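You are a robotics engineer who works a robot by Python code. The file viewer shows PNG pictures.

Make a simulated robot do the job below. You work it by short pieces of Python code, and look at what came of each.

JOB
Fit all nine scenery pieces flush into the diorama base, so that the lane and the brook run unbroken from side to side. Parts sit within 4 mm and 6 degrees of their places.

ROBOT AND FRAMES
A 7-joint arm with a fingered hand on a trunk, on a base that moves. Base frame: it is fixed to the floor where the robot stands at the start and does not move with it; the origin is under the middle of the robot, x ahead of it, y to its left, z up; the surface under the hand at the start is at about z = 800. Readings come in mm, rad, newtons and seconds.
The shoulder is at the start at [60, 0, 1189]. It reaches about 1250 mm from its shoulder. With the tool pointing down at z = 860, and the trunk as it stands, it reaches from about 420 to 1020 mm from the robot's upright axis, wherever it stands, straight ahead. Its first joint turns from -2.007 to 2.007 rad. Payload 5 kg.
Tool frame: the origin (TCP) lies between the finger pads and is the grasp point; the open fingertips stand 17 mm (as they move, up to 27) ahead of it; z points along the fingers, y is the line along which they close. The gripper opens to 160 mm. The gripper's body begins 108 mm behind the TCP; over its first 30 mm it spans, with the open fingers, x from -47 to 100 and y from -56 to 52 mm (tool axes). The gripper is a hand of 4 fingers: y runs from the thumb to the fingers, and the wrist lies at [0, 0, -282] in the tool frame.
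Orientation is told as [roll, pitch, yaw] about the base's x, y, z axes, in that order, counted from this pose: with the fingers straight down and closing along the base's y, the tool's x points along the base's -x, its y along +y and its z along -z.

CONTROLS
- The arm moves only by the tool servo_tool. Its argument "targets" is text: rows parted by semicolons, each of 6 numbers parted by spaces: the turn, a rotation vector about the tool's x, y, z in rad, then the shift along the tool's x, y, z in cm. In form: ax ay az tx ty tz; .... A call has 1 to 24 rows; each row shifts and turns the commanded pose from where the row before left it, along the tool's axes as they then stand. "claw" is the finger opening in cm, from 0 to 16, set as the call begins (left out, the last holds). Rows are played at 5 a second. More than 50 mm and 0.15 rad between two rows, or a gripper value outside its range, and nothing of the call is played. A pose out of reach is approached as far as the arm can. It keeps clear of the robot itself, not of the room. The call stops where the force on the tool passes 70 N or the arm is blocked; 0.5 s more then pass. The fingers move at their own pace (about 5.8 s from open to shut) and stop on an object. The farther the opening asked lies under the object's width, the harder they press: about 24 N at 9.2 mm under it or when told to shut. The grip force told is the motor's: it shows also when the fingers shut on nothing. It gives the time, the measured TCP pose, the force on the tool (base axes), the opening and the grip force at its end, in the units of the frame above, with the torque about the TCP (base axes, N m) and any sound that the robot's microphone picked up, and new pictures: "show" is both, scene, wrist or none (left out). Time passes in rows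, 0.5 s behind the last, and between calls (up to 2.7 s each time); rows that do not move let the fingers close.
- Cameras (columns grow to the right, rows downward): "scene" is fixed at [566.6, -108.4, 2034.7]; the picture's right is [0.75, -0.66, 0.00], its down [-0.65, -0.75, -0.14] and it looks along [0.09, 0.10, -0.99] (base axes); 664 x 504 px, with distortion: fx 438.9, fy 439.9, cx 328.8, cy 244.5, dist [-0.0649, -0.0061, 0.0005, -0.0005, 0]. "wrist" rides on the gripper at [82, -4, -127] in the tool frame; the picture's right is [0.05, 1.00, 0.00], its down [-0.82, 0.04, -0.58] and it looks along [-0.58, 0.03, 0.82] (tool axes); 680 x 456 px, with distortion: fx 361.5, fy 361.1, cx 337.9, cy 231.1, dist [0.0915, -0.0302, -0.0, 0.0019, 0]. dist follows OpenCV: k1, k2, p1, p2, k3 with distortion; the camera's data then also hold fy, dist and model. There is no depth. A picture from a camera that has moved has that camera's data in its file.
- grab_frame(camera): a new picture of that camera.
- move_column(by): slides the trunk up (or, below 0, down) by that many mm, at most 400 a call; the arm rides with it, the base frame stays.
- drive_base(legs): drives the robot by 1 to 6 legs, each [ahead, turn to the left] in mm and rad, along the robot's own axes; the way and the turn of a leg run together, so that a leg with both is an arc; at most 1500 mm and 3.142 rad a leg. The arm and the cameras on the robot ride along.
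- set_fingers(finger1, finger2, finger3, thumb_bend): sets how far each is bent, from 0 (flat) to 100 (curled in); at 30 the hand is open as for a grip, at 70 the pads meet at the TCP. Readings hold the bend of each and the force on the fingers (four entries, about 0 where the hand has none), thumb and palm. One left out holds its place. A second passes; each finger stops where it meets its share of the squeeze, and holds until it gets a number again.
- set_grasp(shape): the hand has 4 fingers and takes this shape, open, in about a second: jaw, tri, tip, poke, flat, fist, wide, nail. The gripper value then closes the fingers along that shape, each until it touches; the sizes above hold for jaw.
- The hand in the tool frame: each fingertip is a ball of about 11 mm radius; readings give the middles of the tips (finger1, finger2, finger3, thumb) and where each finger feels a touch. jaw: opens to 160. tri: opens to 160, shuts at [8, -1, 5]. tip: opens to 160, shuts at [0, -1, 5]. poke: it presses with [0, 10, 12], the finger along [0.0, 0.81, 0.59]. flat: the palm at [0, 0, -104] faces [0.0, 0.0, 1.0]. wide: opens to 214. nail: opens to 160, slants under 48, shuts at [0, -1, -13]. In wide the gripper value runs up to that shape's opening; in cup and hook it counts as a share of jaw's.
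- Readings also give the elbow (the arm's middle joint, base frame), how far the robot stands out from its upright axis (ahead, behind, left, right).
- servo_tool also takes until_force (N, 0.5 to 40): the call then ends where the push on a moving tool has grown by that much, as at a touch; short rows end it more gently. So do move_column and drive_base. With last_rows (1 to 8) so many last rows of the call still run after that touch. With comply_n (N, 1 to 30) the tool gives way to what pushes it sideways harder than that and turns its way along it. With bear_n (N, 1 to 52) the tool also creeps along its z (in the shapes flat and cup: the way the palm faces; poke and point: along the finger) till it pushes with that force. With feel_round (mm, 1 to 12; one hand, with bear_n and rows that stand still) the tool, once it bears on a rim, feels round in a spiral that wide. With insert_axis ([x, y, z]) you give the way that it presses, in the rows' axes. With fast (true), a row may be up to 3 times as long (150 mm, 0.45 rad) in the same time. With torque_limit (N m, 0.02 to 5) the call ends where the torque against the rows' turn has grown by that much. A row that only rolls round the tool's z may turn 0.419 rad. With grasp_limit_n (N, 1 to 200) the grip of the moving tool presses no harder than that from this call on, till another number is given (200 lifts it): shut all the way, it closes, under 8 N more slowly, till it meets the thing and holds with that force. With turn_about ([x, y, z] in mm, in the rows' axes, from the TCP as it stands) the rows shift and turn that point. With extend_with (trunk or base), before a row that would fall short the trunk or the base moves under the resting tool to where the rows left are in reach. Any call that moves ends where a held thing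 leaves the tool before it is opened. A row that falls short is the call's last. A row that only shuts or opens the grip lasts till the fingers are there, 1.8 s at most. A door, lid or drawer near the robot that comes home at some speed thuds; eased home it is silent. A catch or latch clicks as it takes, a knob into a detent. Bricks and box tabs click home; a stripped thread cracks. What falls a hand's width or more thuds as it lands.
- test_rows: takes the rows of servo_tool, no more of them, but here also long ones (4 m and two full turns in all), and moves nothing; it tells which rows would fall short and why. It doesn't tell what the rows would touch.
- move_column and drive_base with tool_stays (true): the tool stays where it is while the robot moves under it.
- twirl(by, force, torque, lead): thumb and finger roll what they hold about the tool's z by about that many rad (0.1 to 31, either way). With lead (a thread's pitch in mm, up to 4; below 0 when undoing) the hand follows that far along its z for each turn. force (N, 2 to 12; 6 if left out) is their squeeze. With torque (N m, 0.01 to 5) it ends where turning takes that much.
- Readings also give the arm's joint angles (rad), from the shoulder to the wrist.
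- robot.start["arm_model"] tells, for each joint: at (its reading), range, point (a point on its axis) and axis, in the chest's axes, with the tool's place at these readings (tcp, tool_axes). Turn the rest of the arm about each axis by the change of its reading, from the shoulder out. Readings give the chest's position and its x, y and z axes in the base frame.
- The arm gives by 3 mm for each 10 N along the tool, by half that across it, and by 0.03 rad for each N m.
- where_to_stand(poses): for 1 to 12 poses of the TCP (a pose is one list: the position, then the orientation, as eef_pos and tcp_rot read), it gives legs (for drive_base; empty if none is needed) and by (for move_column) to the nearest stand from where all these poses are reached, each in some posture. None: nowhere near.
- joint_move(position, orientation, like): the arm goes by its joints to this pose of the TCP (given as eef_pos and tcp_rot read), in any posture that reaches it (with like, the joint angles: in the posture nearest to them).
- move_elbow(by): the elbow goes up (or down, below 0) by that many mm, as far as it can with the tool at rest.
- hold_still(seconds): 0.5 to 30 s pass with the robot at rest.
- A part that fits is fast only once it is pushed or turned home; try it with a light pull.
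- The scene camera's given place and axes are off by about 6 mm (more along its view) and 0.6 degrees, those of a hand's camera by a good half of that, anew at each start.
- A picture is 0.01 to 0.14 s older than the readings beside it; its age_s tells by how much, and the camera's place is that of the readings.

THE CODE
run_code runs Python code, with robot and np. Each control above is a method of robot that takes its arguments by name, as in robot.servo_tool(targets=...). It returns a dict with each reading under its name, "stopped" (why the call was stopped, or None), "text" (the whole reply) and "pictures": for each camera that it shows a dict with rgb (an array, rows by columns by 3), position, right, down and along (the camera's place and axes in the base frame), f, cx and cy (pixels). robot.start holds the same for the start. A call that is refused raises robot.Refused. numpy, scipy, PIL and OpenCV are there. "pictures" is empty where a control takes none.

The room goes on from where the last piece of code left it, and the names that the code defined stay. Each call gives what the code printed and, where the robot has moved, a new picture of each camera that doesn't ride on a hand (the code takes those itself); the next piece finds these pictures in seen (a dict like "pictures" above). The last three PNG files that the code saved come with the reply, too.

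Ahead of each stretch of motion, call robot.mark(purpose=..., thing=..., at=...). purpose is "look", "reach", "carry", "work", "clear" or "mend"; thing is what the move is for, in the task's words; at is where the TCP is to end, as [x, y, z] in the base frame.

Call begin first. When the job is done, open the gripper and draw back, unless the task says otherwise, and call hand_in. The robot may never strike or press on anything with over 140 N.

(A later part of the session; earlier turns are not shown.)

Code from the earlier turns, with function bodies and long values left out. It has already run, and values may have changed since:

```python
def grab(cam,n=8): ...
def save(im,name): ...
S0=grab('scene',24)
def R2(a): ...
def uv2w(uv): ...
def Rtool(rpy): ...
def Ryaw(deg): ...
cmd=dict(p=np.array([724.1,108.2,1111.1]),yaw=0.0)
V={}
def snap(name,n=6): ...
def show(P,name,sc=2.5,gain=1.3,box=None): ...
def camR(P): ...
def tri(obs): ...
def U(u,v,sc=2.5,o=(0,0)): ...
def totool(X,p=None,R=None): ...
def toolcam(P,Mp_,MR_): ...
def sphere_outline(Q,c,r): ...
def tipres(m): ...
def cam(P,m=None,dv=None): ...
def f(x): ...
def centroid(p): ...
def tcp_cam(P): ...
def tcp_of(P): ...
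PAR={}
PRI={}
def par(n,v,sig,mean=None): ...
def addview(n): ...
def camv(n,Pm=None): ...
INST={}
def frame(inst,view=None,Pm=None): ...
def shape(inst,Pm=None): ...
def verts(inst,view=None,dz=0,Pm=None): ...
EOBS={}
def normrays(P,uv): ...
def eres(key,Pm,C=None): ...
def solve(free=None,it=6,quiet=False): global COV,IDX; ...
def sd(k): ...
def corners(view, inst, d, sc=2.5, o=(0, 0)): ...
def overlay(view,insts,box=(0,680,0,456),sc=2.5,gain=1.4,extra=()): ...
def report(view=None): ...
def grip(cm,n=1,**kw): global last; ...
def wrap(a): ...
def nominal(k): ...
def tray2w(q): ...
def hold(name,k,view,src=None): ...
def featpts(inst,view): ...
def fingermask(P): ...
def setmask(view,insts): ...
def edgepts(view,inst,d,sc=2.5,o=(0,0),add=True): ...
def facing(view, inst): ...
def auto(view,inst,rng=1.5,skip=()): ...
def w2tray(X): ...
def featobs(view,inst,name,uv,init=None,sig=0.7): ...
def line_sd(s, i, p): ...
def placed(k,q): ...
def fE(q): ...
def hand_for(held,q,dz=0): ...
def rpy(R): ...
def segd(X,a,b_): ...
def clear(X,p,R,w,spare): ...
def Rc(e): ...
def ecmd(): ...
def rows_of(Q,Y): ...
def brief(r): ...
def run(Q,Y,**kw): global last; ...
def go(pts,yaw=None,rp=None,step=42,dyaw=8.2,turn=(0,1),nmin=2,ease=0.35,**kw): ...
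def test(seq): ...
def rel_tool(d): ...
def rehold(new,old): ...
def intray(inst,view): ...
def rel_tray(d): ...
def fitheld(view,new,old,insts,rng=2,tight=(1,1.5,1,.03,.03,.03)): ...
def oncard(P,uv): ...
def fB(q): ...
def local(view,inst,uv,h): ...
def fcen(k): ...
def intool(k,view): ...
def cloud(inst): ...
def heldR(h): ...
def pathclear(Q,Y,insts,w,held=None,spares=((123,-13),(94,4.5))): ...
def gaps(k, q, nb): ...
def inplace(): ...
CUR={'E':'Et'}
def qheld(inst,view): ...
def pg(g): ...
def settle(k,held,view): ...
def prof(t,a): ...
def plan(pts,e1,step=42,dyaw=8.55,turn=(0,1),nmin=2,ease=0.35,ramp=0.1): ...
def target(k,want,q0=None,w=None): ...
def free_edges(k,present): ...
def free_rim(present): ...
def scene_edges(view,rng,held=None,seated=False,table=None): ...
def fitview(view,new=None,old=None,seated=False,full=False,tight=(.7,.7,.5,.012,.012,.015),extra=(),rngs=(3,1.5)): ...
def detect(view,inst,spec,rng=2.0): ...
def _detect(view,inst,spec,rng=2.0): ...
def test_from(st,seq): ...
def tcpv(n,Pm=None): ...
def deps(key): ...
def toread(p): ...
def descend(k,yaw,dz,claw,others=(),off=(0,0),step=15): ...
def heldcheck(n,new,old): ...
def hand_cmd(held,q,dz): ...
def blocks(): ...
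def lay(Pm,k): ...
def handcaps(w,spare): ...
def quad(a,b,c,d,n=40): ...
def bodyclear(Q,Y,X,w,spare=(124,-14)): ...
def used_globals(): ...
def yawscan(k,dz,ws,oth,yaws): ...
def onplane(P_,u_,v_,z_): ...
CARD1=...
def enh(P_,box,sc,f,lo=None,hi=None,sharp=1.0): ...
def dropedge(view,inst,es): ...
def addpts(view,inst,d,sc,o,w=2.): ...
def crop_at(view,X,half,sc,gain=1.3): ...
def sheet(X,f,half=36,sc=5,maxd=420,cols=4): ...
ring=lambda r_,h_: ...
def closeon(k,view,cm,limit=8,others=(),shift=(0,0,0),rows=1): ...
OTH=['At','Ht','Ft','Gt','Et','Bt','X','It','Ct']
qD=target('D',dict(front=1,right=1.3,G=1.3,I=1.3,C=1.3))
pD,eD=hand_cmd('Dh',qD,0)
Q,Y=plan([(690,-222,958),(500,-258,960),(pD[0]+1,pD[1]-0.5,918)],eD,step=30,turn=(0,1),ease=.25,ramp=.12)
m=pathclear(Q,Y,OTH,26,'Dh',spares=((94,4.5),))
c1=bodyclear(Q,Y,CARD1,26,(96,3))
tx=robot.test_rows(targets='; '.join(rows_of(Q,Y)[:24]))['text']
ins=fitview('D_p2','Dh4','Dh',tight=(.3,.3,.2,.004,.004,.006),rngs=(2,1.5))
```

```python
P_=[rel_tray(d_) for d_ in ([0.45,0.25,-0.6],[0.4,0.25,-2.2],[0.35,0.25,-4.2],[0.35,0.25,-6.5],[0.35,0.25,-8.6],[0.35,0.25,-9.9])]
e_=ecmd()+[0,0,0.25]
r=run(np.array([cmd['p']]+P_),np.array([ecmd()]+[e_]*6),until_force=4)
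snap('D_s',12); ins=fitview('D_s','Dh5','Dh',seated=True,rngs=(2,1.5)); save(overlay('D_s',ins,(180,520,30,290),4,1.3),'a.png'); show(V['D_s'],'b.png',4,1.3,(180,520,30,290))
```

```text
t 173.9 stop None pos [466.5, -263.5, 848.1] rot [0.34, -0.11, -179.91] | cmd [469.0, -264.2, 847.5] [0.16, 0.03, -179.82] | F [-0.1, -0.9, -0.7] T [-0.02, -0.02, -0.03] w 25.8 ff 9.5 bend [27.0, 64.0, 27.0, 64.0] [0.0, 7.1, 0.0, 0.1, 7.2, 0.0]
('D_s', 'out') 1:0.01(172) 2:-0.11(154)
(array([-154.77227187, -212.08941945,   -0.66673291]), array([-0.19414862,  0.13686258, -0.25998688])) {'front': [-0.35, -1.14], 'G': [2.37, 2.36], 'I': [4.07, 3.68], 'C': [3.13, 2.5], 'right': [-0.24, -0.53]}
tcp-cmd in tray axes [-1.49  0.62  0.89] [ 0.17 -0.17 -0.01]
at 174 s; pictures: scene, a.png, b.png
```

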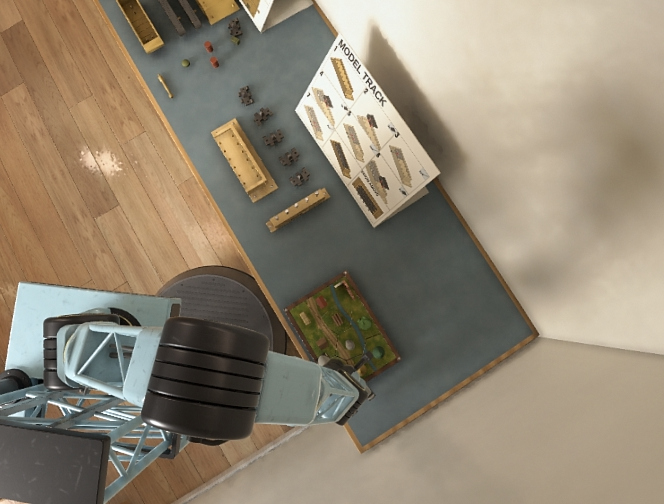

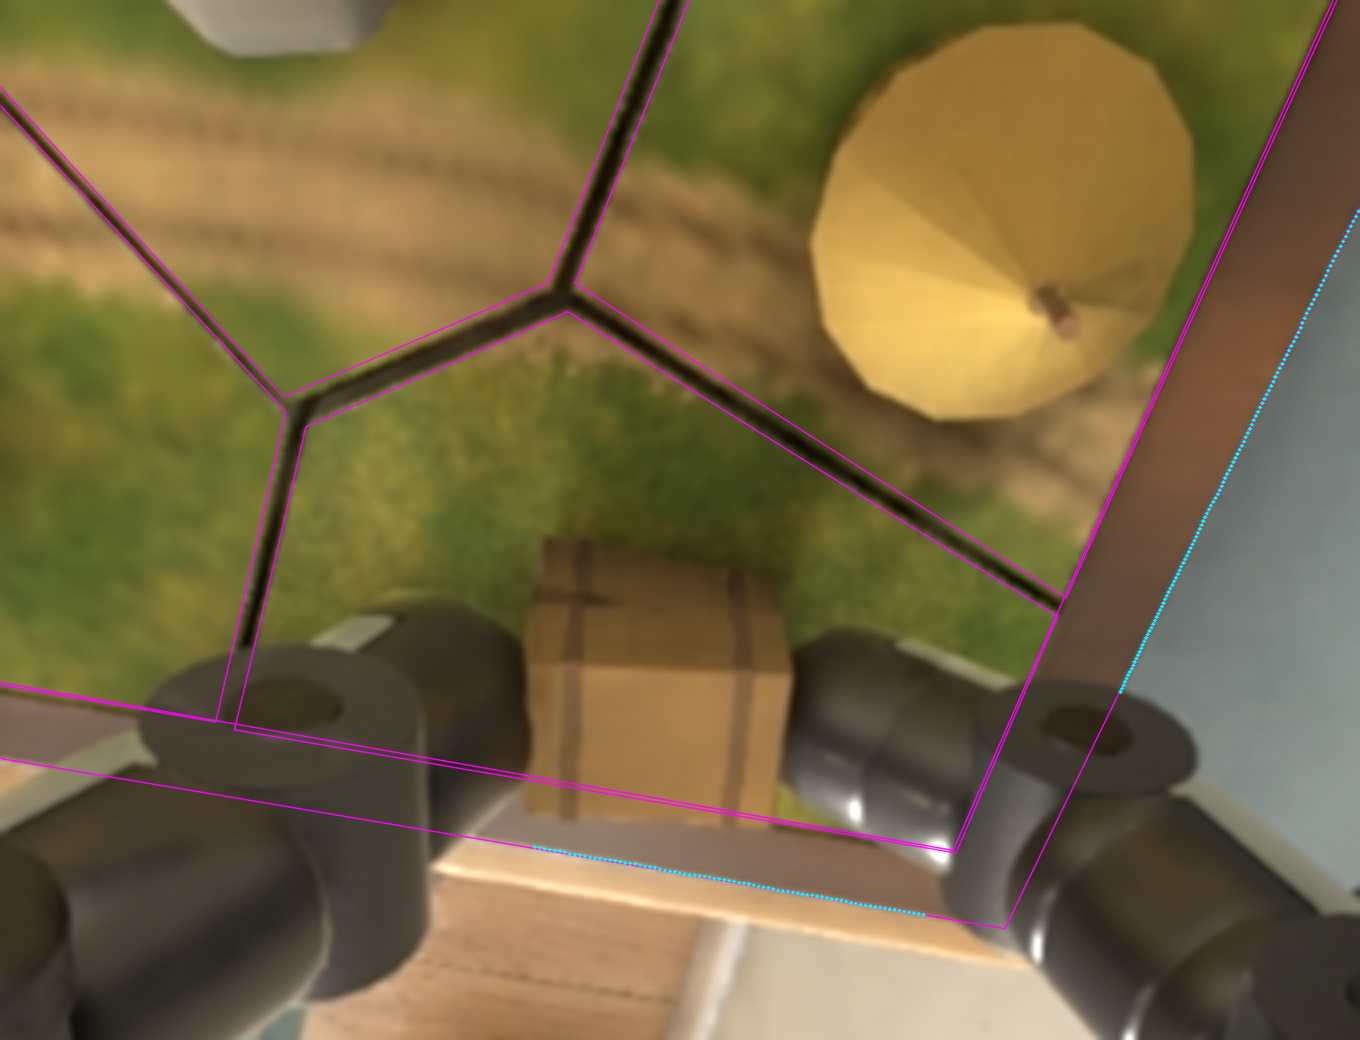

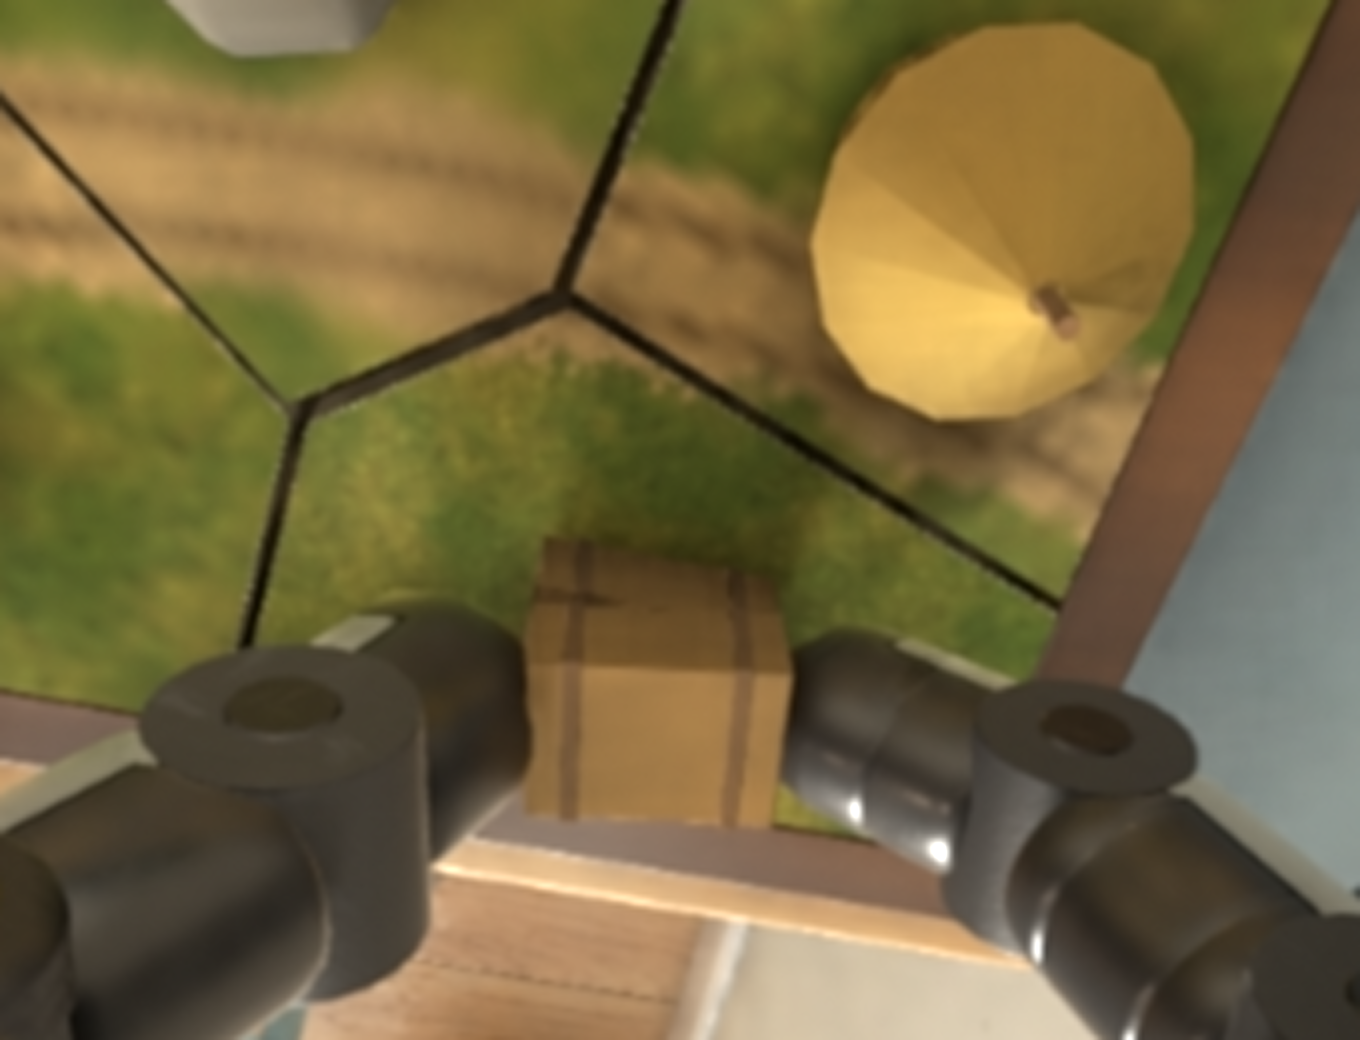

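```python
r=go([rel_tray([0.7,1.2,-0.9])],step=1,ease=0.2)
robot.mark(purpose='clear',thing='scenery piece with the crates',at=[500,-225,1000])
p=cmd['p'].copy(); r=run(np.array([p]*5),np.array([ecmd()]*5),claw=4.4)
snap('D_r',12); show(V['D_r'],'b.png',4,1.3,(180,520,30,290)); show(V['D_r'],'a.png',2,1.2)
```

```text
t 174.6 stop None pos [469.4, -263.1, 848.6] rot [0.4, -0.17, -179.91] | cmd [469.9, -263.1, 846.6] [0.16, 0.03, -179.82] | F [0.4, 0.1, 0.5] T [-0.02, -0.01, -0.01] w 25.8 ff 9.1 bend [27.0, 64.0, 27.0, 64.0] [0.0, 7.3, 0.1, 0.0, 6.9, 0.0]
t 176.6 stop None pos [469.4, -263.1, 848.6] rot [0.29, -0.06, -179.91] | cmd [469.9, -263.1, 846.6] [0.16, 0.03, -179.82] | F [0.4, 0.6, -0.3] T [0.01, 0.0, -0.03] w 45.0 ff 0.0 bend [2.0, 59.0, 1.0, 59.0] [0.0, 0.1, 0.1, 0.1, 0.1, 0.0]
at 177 s; pictures: scene, b.png, a.png
```

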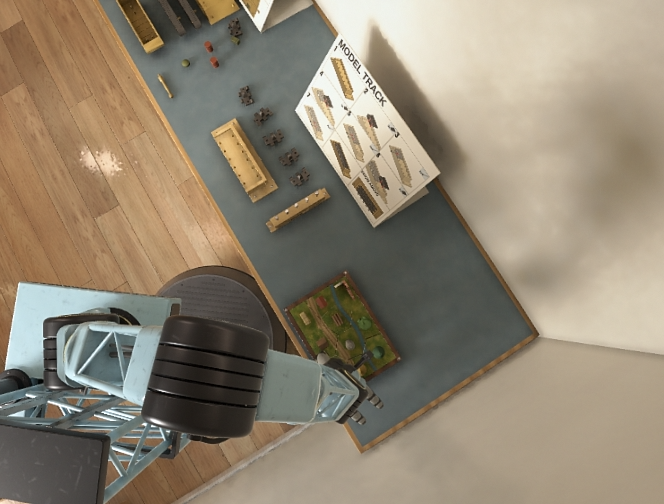

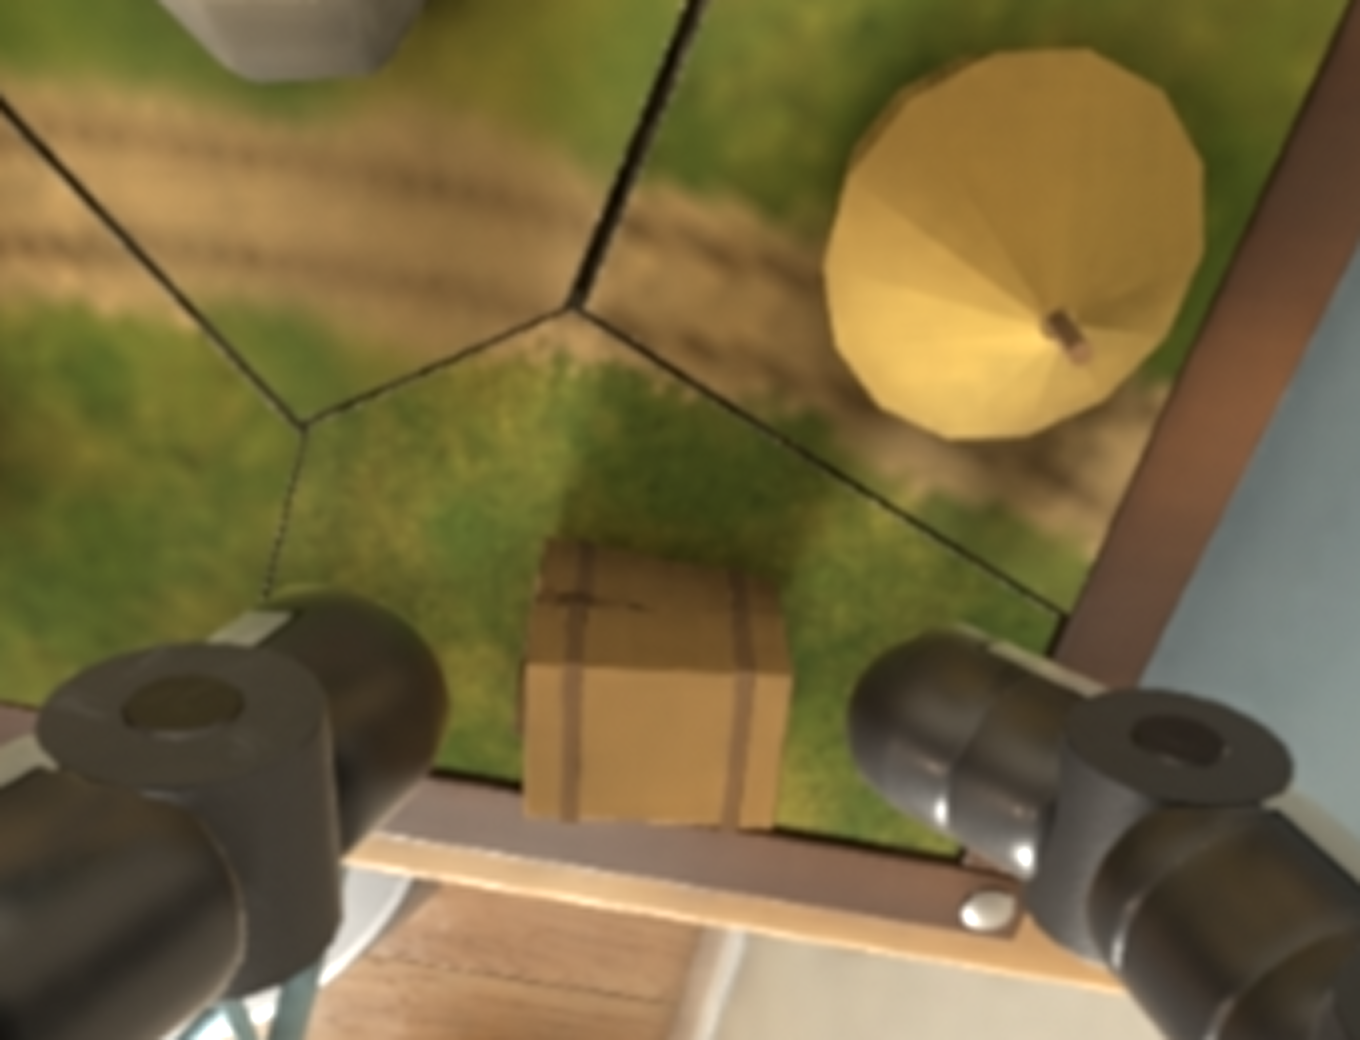

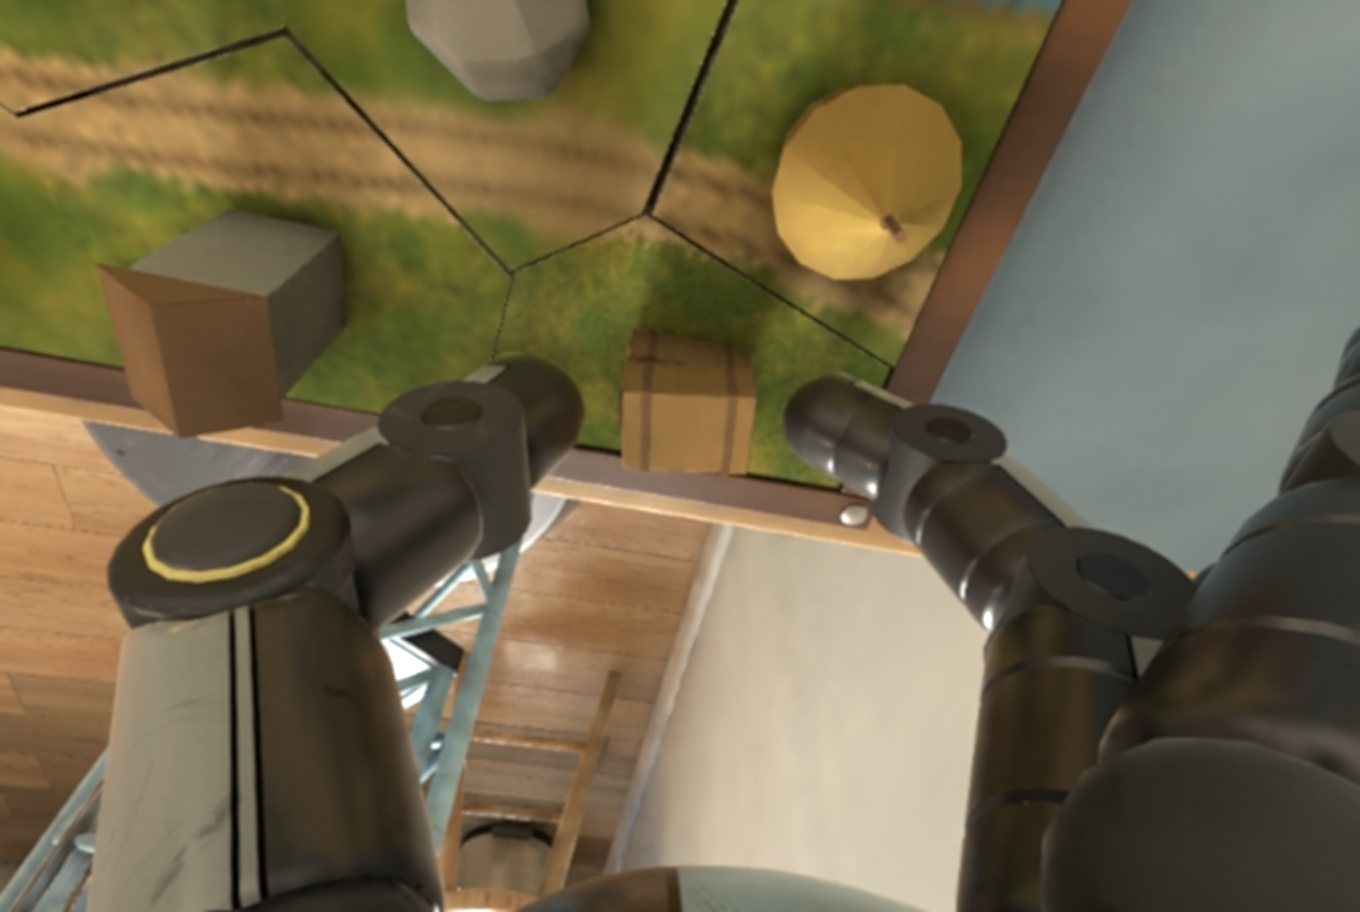

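```python
robot.mark(purpose='clear',thing='diorama',at=[578,-198,1050])
par('p:Dt',qD.copy(),[3,3,.05]); INST['Dt']=dict(shape='D',kind='tray'); CUR['D']='Dt'
p0=cmd['p'].copy(); Q,Y=plan([p0+[0,0,60],p0+[2,2,130],(578,-198,1050)],(0,0,-187),step=36,turn=(.3,1),ease=.35)
m=pathclear(Q[:5],Y[:5],OTH+['Dt'],70,spares=((123,-13),)); m2=pathclear(Q[4:],Y[4:],OTH+['Dt'],100,spares=((123,-13),)); tx=robot.test_rows(targets='; '.join(rows_of(Q,Y)))['text']; print(tx)
if min(m,m2)>8 and tx.startswith('every'):
    r=run(Q,Y,claw=10); snap('end',16); show(V['end'],'a.png',3.5,1.15,(140,540,0,230))
    Ps=grab('scene',12); im=np.hstack([S0['rgb'],Ps['rgb']]); save(np.clip(im,0,255).astype(np.uint8),'b.png')
```

```text
rows 4 {'At': (89.9, 'f1', 0.0), 'Ht': (104.2, 'th', 0.0), 'Ft': (76.7, 'th', 0.0), 'Gt': (9.2, 'th', 0.0), 'Et': (108.2, 'th', 0.0), 'Bt': (84.2, 'th', 0.0), 'X': (159.1, 'th', 0.0), 'It': (45.5, 'th', 0.0), 'Ct': (24.4, 'f2', 0.0), 'Dt': (17.9, 'th', 0.0)}
rows 8 {'At': (105.7, 'f2', 0.0), 'Ht': (110.3, 'th', 0.0), 'Ft': (92.2, 'th', 0.0), 'Gt': (33.4, 'th', 0.0), 'Et': (118.4, 'th', 0.0), 'Bt': (96.9, 'th', 0.0), 'X': (158.6, 'th', 4.9), 'It': (73.4, 'th', 0.0), 'Ct': (56.7, 'f2', 0.0), 'Dt': (62.8, 'th', 0.0)}
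every row is in reach
fingertips at the last pose, as now bent (base frame): [[592.0, -323.0, 1067.0], [573.0, -228.0, 1046.0], [532.0, -317.0, 1067.0], [581.0, -162.0, 1048.0]]
t 179.4 stop None pos [577.4, -196.7, 1051.9] rot [0.0, 0.0, 172.75] | cmd [578.0, -198.0, 1050.0] [0.0, 0.0, -187.0] | F [-0.1, 0.1, -1.0] T [0.05, 0.02, -0.01] w 96.6 ff 0.2 bend [2.0, 45.0, 1.0, 46.0] [0.0, 0.0, 0.0, 0.1, 0.0, 0.0]
at 179 s; pictures: scene, a.png, b.png
```

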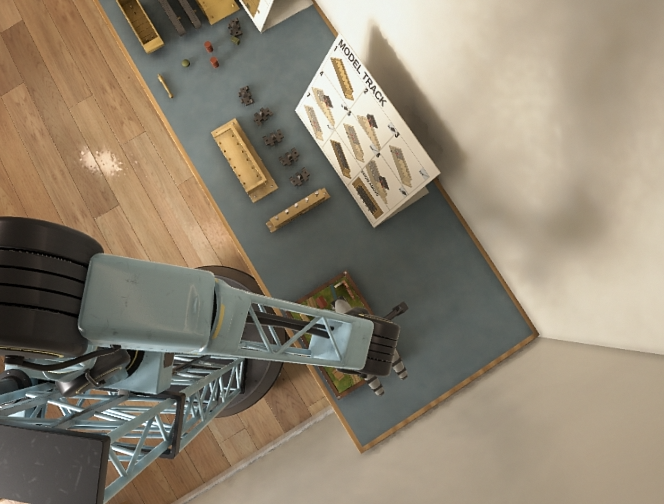

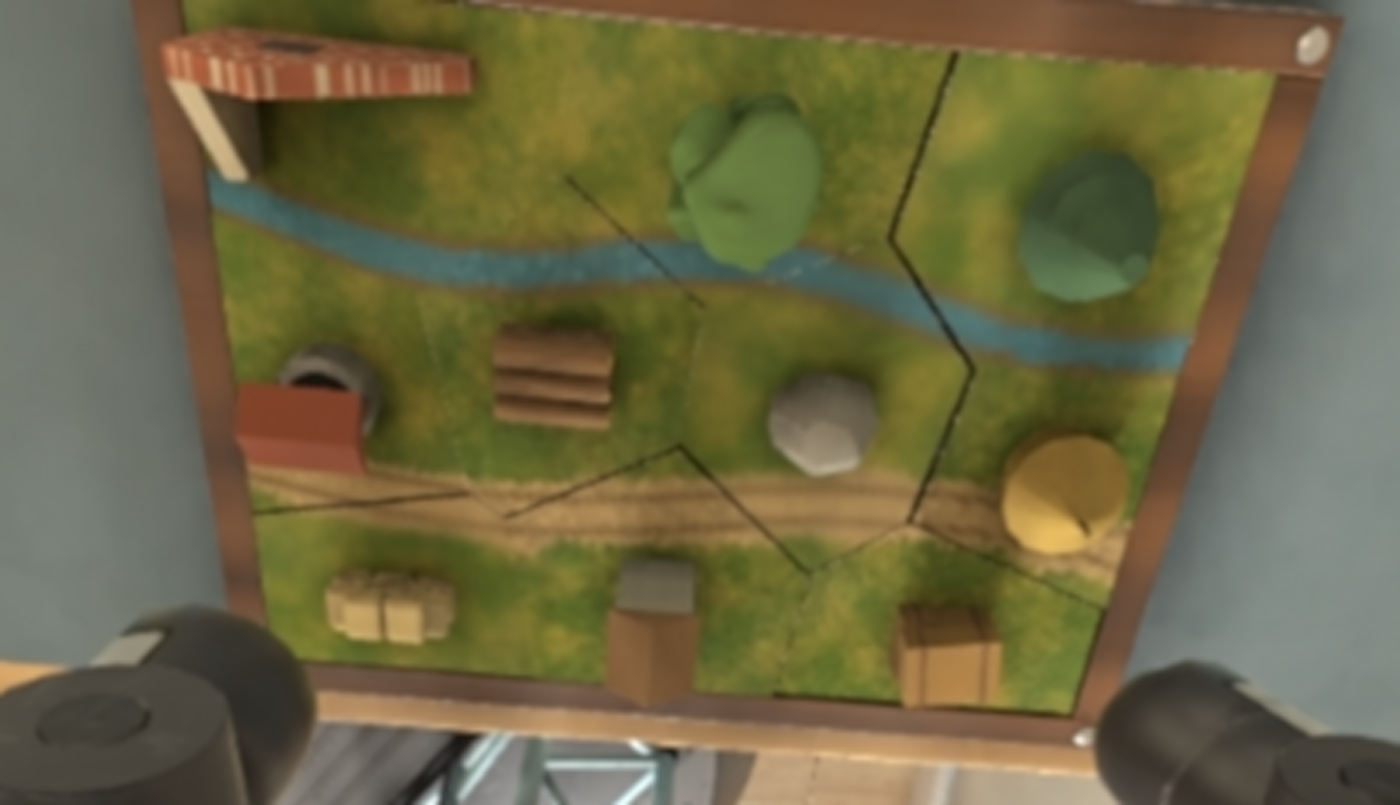

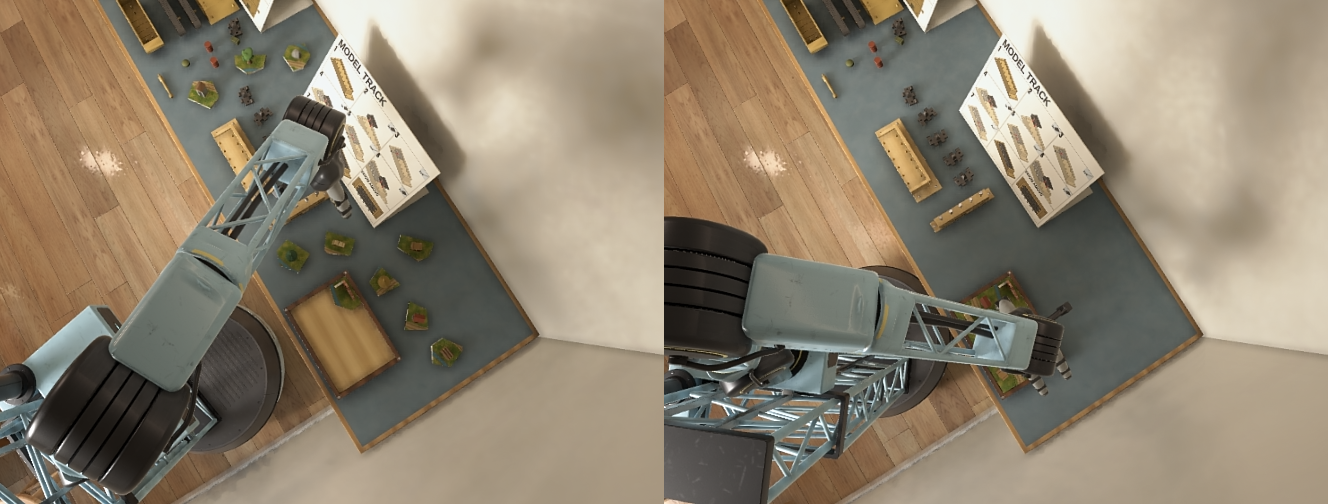

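Request:
hand_in()

```text
Handed in.
```

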